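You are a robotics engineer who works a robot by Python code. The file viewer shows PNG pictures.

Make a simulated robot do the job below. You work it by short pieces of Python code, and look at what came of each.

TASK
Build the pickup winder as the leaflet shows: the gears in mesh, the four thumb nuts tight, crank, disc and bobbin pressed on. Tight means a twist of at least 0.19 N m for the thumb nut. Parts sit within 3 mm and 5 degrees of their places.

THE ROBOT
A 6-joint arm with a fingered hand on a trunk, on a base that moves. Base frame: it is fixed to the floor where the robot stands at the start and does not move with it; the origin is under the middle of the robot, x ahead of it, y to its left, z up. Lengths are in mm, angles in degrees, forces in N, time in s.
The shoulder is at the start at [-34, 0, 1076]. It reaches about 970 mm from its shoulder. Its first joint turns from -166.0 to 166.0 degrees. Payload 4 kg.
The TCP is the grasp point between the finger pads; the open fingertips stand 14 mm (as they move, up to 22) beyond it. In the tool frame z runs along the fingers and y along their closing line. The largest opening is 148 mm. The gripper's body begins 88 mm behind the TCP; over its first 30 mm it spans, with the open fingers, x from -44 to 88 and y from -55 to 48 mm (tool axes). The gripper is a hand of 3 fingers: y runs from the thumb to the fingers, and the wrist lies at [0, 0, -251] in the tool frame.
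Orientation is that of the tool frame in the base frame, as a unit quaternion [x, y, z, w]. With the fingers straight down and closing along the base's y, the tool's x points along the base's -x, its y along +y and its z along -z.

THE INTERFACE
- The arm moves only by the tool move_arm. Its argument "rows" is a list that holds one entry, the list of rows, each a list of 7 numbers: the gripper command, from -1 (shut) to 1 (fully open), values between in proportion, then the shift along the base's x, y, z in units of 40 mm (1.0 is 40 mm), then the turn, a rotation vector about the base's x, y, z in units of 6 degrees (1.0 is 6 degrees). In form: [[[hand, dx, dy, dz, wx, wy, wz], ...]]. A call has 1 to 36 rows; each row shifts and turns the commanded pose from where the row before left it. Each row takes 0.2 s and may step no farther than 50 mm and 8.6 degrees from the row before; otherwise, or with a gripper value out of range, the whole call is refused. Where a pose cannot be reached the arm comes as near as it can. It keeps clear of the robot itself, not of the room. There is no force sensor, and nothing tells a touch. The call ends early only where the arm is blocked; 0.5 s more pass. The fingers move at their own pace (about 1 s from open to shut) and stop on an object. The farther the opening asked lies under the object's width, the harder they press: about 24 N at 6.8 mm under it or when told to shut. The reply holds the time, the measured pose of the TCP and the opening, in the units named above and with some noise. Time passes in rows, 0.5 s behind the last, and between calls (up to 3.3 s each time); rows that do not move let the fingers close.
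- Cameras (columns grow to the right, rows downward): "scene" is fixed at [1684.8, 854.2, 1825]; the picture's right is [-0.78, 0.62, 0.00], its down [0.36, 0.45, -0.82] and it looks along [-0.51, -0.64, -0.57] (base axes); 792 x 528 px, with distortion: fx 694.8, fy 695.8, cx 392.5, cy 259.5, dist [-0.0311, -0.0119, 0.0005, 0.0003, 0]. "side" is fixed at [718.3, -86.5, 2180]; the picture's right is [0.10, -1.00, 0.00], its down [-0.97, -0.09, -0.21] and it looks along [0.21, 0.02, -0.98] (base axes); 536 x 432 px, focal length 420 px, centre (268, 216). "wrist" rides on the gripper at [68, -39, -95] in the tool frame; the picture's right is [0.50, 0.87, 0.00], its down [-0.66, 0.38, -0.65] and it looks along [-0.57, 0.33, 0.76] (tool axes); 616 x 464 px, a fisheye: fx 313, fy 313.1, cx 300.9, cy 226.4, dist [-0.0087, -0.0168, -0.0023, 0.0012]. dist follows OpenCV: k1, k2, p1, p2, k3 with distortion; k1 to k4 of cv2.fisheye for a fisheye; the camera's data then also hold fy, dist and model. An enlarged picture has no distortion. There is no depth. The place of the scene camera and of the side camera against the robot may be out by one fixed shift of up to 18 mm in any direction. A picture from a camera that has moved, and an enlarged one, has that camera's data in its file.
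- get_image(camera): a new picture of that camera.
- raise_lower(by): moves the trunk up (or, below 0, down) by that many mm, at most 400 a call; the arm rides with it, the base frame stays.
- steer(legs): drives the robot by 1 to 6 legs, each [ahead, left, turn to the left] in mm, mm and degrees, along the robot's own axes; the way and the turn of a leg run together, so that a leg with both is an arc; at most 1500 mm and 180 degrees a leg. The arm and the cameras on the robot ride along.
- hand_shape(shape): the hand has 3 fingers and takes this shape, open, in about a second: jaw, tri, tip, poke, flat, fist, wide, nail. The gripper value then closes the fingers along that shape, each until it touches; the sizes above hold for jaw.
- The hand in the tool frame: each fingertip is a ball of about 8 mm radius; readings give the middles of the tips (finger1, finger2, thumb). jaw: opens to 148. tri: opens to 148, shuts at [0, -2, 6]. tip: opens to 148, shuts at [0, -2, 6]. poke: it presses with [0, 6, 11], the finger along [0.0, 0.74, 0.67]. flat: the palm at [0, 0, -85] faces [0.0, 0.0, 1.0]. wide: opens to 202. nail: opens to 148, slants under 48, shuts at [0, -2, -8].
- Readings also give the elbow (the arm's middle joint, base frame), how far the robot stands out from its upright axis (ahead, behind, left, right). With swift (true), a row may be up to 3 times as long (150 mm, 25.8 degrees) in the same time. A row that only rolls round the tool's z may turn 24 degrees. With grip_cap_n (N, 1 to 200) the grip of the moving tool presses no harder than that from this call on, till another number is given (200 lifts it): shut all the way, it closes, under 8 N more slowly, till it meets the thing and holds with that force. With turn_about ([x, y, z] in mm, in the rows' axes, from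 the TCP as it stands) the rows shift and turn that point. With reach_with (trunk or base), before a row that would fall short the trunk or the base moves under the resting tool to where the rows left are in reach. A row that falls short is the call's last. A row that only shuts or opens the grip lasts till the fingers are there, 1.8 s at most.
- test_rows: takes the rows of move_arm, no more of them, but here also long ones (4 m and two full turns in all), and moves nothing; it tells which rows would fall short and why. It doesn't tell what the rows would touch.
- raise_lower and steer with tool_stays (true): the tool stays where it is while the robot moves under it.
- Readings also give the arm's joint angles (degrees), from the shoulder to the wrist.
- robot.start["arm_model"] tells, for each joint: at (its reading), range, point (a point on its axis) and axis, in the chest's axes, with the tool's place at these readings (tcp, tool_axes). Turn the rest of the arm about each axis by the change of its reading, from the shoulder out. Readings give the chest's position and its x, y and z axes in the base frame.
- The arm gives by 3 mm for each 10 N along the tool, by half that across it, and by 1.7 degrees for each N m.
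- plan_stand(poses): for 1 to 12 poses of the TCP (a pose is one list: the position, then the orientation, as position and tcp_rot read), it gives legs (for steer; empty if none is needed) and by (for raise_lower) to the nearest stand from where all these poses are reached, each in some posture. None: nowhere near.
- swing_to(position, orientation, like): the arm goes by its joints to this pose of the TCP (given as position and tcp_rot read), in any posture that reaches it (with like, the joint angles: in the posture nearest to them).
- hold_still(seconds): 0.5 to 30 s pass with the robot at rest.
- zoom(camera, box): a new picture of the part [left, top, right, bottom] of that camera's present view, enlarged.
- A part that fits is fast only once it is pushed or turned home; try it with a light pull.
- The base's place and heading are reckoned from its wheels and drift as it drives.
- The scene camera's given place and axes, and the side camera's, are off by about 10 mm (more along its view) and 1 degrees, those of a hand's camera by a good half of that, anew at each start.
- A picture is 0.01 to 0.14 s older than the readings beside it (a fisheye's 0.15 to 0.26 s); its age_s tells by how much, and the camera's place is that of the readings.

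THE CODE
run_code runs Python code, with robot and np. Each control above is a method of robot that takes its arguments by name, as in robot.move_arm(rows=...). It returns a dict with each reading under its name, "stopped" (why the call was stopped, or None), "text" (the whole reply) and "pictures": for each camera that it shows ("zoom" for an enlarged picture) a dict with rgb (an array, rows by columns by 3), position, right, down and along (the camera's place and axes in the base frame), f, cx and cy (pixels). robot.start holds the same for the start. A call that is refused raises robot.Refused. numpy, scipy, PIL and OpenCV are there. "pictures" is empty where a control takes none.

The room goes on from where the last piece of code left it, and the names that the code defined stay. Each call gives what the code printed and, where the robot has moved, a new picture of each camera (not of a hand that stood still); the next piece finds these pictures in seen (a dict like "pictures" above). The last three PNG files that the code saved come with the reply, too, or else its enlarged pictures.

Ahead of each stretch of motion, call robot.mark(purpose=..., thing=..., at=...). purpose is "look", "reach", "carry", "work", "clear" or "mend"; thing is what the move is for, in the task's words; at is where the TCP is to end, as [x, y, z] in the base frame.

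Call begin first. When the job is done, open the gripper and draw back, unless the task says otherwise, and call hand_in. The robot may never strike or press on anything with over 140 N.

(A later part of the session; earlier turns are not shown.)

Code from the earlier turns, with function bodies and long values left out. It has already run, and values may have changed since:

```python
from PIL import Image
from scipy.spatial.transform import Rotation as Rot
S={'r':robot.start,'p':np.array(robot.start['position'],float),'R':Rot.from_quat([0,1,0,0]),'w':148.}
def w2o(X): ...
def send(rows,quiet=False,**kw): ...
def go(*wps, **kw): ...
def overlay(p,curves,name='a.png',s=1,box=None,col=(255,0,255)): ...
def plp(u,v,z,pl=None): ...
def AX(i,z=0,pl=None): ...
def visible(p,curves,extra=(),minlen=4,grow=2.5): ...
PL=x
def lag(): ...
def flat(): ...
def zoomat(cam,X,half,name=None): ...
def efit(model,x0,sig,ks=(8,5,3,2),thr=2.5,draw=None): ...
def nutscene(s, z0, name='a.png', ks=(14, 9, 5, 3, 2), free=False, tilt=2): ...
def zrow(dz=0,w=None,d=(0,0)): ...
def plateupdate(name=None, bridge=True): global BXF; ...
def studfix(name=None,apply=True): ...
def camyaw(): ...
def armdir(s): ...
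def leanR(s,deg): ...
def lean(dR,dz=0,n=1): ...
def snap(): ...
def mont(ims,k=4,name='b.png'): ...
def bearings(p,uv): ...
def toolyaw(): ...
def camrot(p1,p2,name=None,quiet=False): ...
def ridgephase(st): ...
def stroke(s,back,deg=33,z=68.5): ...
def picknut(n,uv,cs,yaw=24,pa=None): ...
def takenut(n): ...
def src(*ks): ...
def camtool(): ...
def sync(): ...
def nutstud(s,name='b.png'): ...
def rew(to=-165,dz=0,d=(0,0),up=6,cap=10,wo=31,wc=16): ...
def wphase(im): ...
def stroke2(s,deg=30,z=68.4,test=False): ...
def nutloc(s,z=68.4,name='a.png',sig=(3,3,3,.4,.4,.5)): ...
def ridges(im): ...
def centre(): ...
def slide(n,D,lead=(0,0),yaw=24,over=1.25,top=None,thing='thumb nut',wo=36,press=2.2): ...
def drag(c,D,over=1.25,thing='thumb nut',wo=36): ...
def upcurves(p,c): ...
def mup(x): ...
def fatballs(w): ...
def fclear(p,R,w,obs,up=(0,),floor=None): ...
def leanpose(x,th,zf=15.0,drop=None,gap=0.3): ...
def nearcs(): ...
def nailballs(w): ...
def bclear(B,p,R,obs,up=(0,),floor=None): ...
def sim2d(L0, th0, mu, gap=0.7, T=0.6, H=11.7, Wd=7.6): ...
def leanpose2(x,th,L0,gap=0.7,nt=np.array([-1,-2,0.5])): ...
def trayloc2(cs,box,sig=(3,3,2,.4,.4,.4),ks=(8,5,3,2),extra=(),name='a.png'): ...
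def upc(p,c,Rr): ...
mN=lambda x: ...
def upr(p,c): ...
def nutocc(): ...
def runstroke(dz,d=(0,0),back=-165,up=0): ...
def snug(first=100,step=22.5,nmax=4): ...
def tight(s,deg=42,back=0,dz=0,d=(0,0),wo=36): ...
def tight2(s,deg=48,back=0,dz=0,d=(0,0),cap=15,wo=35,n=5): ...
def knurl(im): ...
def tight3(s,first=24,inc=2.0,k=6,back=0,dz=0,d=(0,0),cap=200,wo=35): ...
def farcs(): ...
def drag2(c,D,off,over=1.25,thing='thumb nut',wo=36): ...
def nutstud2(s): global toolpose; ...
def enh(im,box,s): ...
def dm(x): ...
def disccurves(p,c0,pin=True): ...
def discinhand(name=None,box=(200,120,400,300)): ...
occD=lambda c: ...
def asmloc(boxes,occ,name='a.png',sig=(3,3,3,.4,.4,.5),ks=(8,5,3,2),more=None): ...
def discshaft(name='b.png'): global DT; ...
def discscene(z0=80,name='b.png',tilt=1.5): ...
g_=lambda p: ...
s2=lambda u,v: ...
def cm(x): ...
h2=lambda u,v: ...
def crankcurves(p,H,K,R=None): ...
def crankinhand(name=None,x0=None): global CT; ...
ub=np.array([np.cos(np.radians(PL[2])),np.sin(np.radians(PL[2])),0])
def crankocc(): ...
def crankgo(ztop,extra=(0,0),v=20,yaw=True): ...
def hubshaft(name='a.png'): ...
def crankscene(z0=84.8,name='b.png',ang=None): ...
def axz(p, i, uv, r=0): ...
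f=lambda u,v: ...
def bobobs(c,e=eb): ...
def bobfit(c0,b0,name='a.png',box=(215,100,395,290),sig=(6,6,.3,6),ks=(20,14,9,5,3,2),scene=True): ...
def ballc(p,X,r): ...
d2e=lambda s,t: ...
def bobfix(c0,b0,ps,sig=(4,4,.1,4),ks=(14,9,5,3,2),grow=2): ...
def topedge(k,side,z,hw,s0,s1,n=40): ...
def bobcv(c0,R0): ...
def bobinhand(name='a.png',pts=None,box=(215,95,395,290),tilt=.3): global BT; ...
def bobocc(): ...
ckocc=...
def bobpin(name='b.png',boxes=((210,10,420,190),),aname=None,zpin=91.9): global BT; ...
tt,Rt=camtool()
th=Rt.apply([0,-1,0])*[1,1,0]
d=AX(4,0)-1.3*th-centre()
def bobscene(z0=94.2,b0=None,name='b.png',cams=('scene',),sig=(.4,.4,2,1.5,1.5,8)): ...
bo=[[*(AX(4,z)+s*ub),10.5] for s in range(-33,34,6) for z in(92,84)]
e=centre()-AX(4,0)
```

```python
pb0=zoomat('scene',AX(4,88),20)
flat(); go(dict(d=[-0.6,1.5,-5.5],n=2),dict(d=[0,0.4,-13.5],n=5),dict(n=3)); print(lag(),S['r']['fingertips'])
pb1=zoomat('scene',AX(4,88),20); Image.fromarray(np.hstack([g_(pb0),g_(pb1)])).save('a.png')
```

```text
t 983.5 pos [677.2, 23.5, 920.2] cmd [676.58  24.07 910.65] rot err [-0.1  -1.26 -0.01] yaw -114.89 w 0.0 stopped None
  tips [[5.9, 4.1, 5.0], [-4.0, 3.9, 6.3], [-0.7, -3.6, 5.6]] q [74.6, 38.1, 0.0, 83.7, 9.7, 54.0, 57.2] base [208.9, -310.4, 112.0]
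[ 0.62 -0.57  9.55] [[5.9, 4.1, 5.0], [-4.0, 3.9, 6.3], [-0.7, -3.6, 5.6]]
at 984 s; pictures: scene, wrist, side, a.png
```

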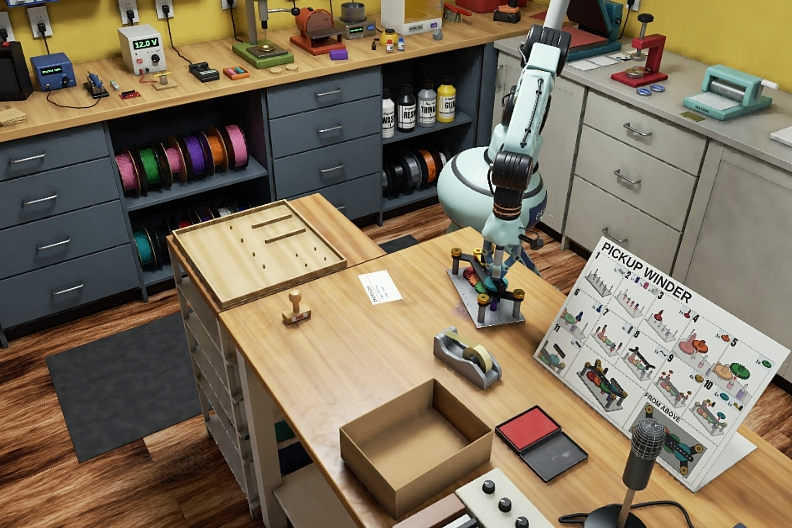

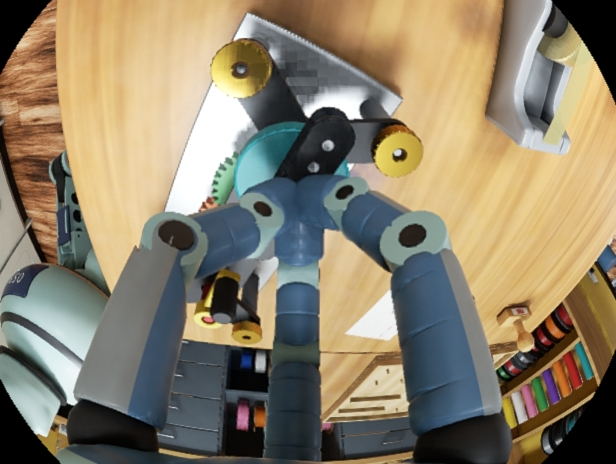

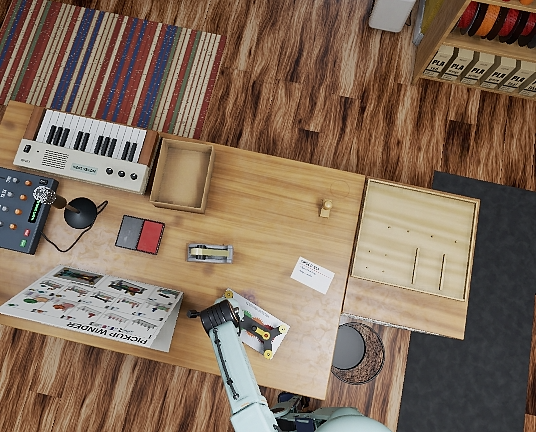

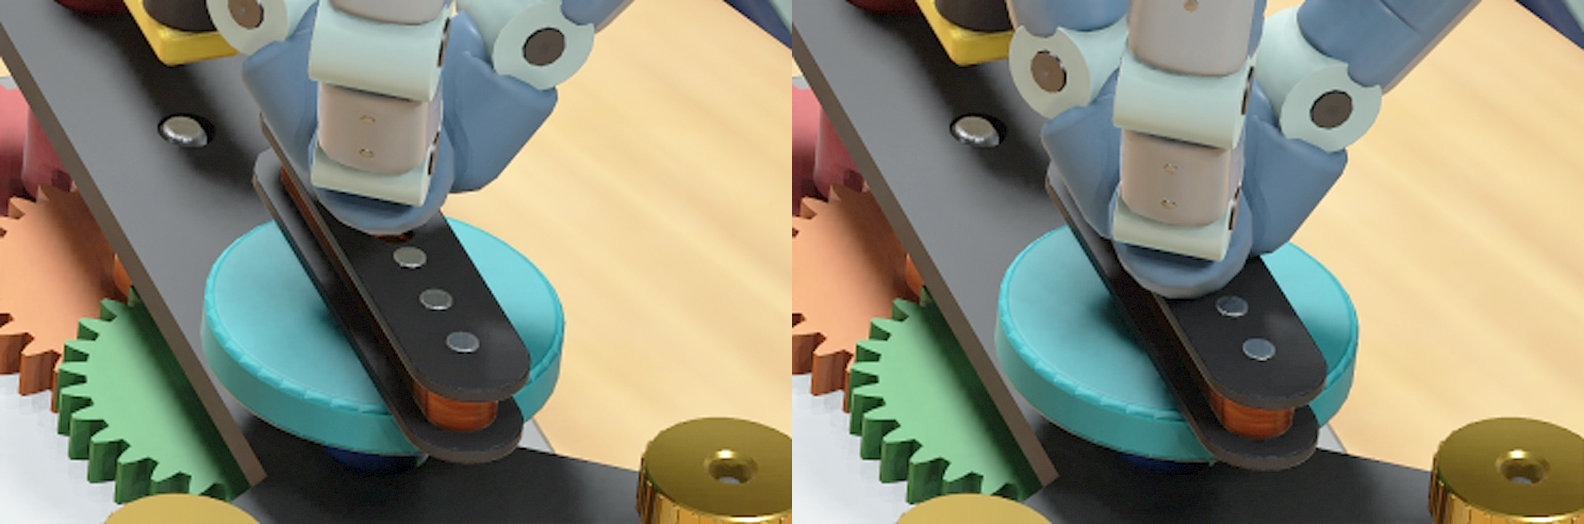

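```python
go(dict(d=[0,0,-3],n=1),dict(n=1),quiet=True); print(lag())
Tend=AX(4,0)+[-95,-85,215]
robot.mark(purpose='clear',thing='bobbin',at=[float(v) for v in w2o(Tend)])
go(dict(d=[0,0,14],n=2),dict(d=[0,0,22],n=1),dict(d=[-12,-10,50],w=40),dict(p=Tend,w=148),dict(n=3))
x=bobscene(cams=('scene','side')); discscene(81.3,None); x=crankscene(83.4,None); u=plateupdate()
pz=zoomat('scene',plp(0,0,50),60,'a.png'); ps=zoomat('side',plp(0,0,50),52,'c.png')
```

```text
[ 0.42 -0.47 12.25]
t 986.8 pos [579.3, -65.3, 1025.6] cmd [ 580.08  -64.81 1026.53] rot err [-0.16 -1.16 -0.01] yaw -114.89 w 147.0 stopped None
  tips [[71.8, 40.4, 6.0], [-71.4, 41.5, 6.1], [-0.4, -82.2, 6.1]] q [78.3, 12.8, 0.0, 106.9, 9.7, 56.8, 53.8] base [208.9, -310.4, 112.0]
bobbin top 94.27 bearing 65.2 (bridge 64.3) roll -0.1 pitch -0.0 [ 0.17 -0.11] inl 281/440 med 0.66
disc top 80.91 lateral -0.37 tilt [ 0.67 -0.45] inl 79/170 med 0.40
crank hub top 83.40 bearing 64.9 (bridge 64.3) roll 0.6 pitch 0.7 [ 0.06 -0.19] inl 117/161 med 0.40
plate [-0.12  0.26  0.01] inl 149/306 med 0.42 bridge [ 0.01 -0.04 -0.02] inl 360/464 med 0.32
at 987 s; pictures: scene, wrist, side, b.png, a.png, c.png
```

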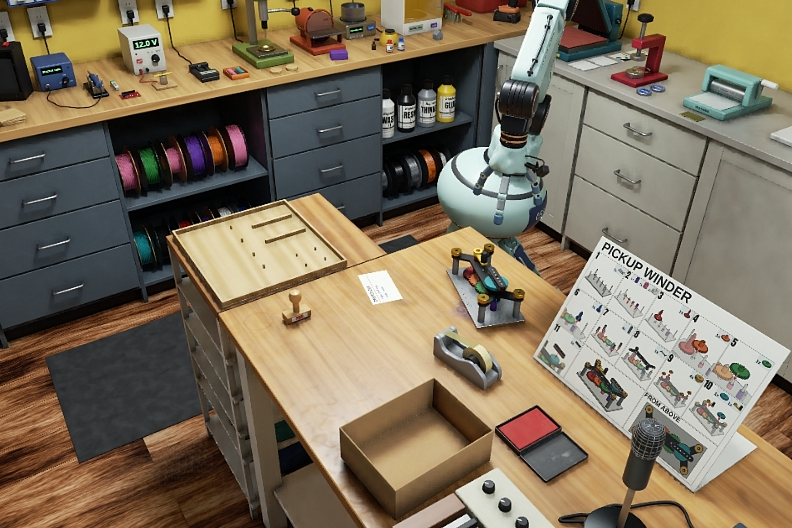

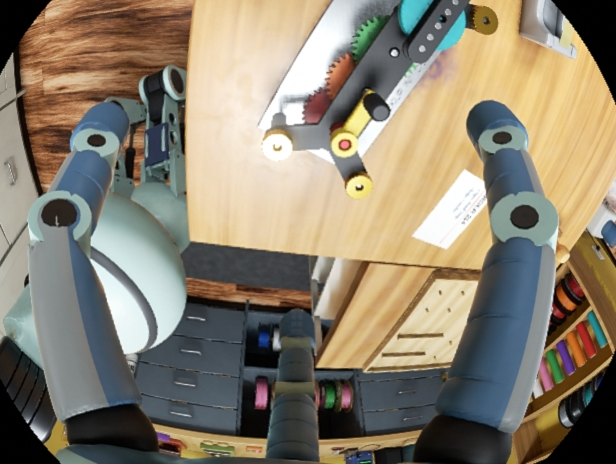

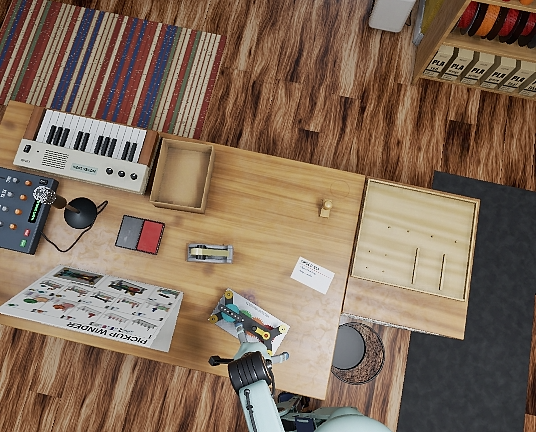

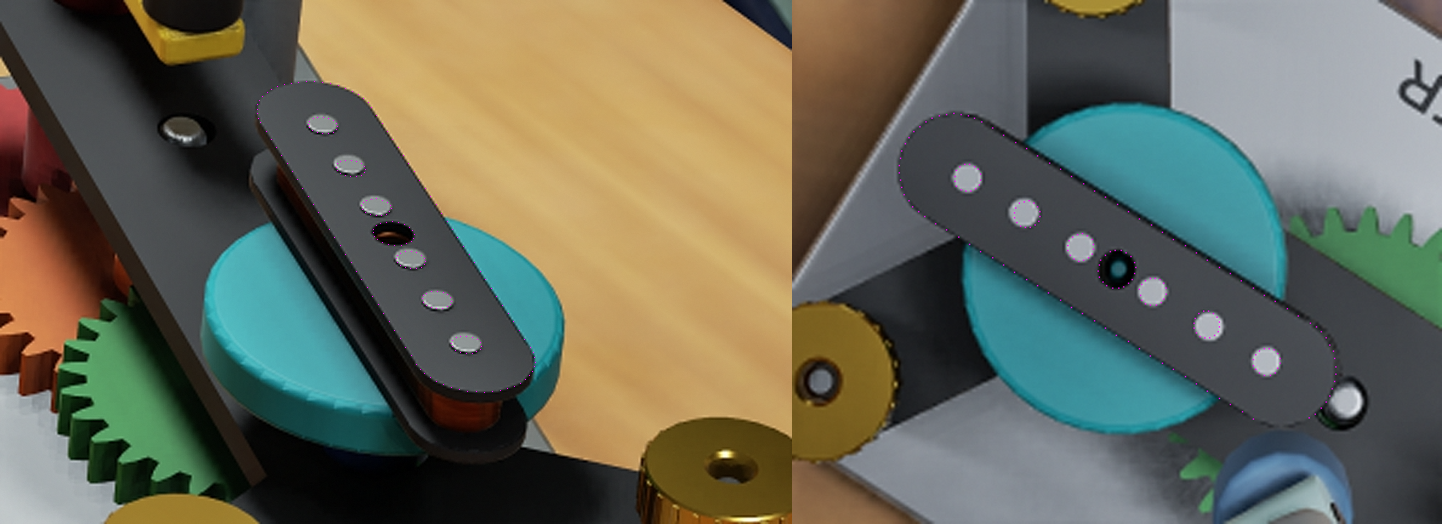

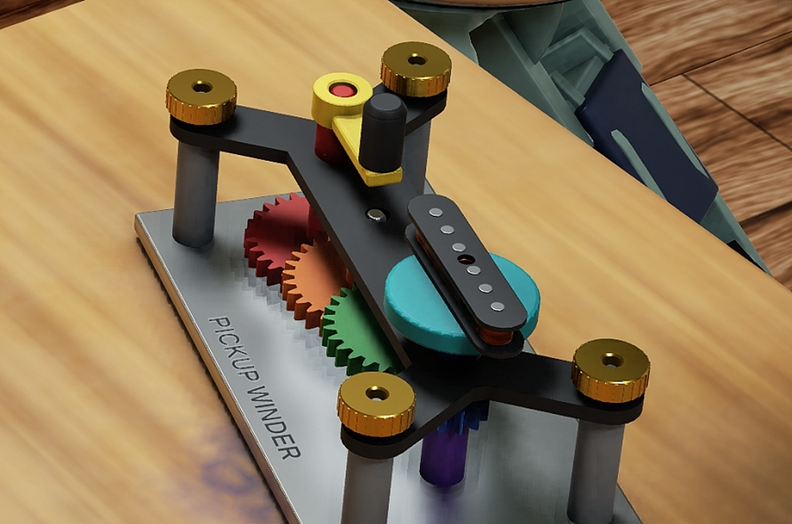

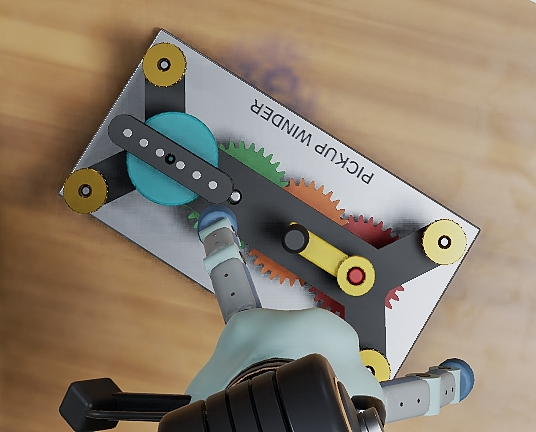

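```python
for k in 'ABCD': nutscene(k,68.3,None)
pg=zoomat('scene',plp(-5,0,22),34,'a.png')
s0=robot.start['pictures']; a=np.hstack([s0['scene']['rgb'],seen['scene']['rgb']]); b=np.hstack([s0['side']['rgb'],seen['side']['rgb']])
Image.fromarray(a).save('b.png'); Image.fromarray(b).save('c.png')
```

```text
nut A top 68.25 [ 0.07 -0.1 ] [0.2 0. ] inl 124/160 med 0.34
nut B top 68.35 [ 0.03 -0.07] [ 0.1 -0.1] inl 122/160 med 0.45
nut C top 68.27 [ 0.06 -0.11] [-0.1 -0.3] inl 108/160 med 0.49
nut D top 68.32 [ 0.03 -0.07] [ 0.2 -0.1] inl 113/160 med 0.49
at 987 s; pictures: a.png, b.png, c.png
```

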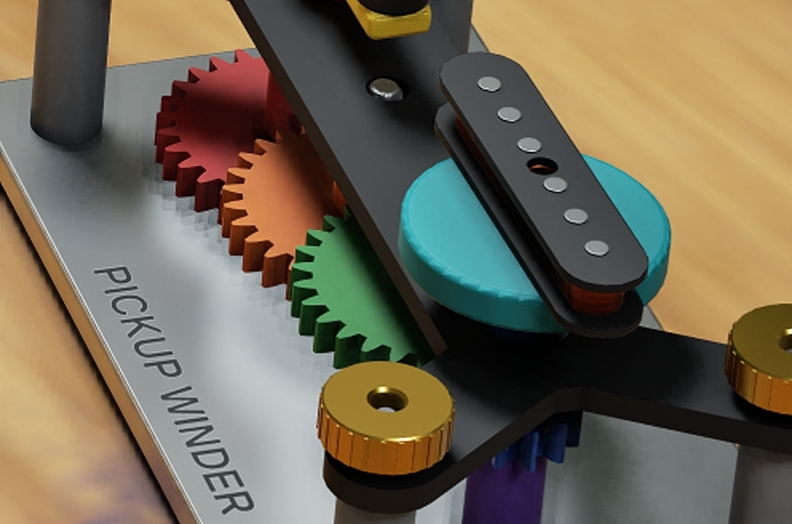

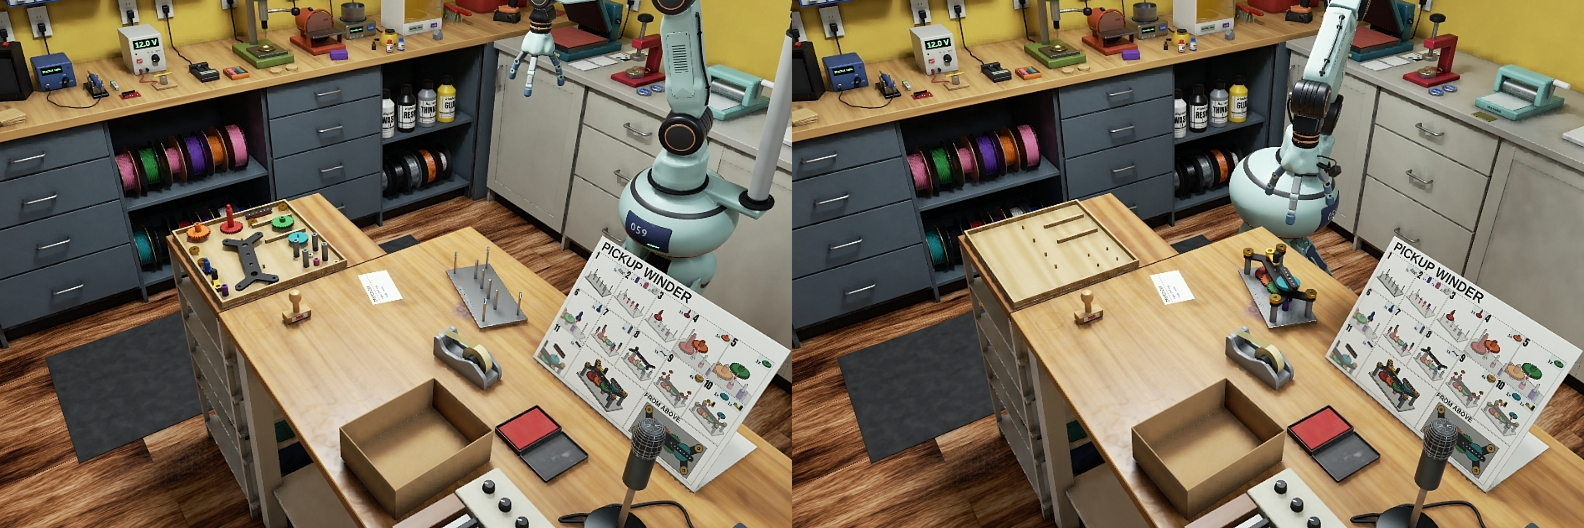

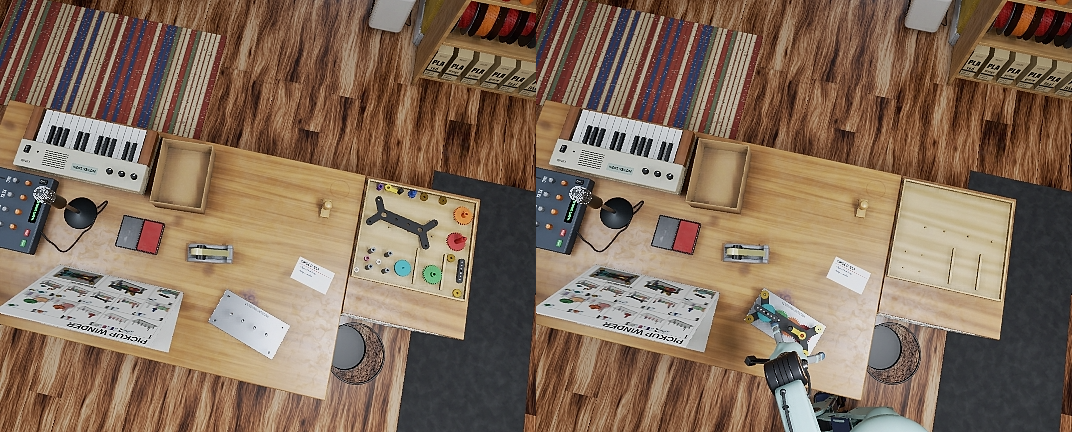

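Request:
hand_in()

```text
Handed in.
```

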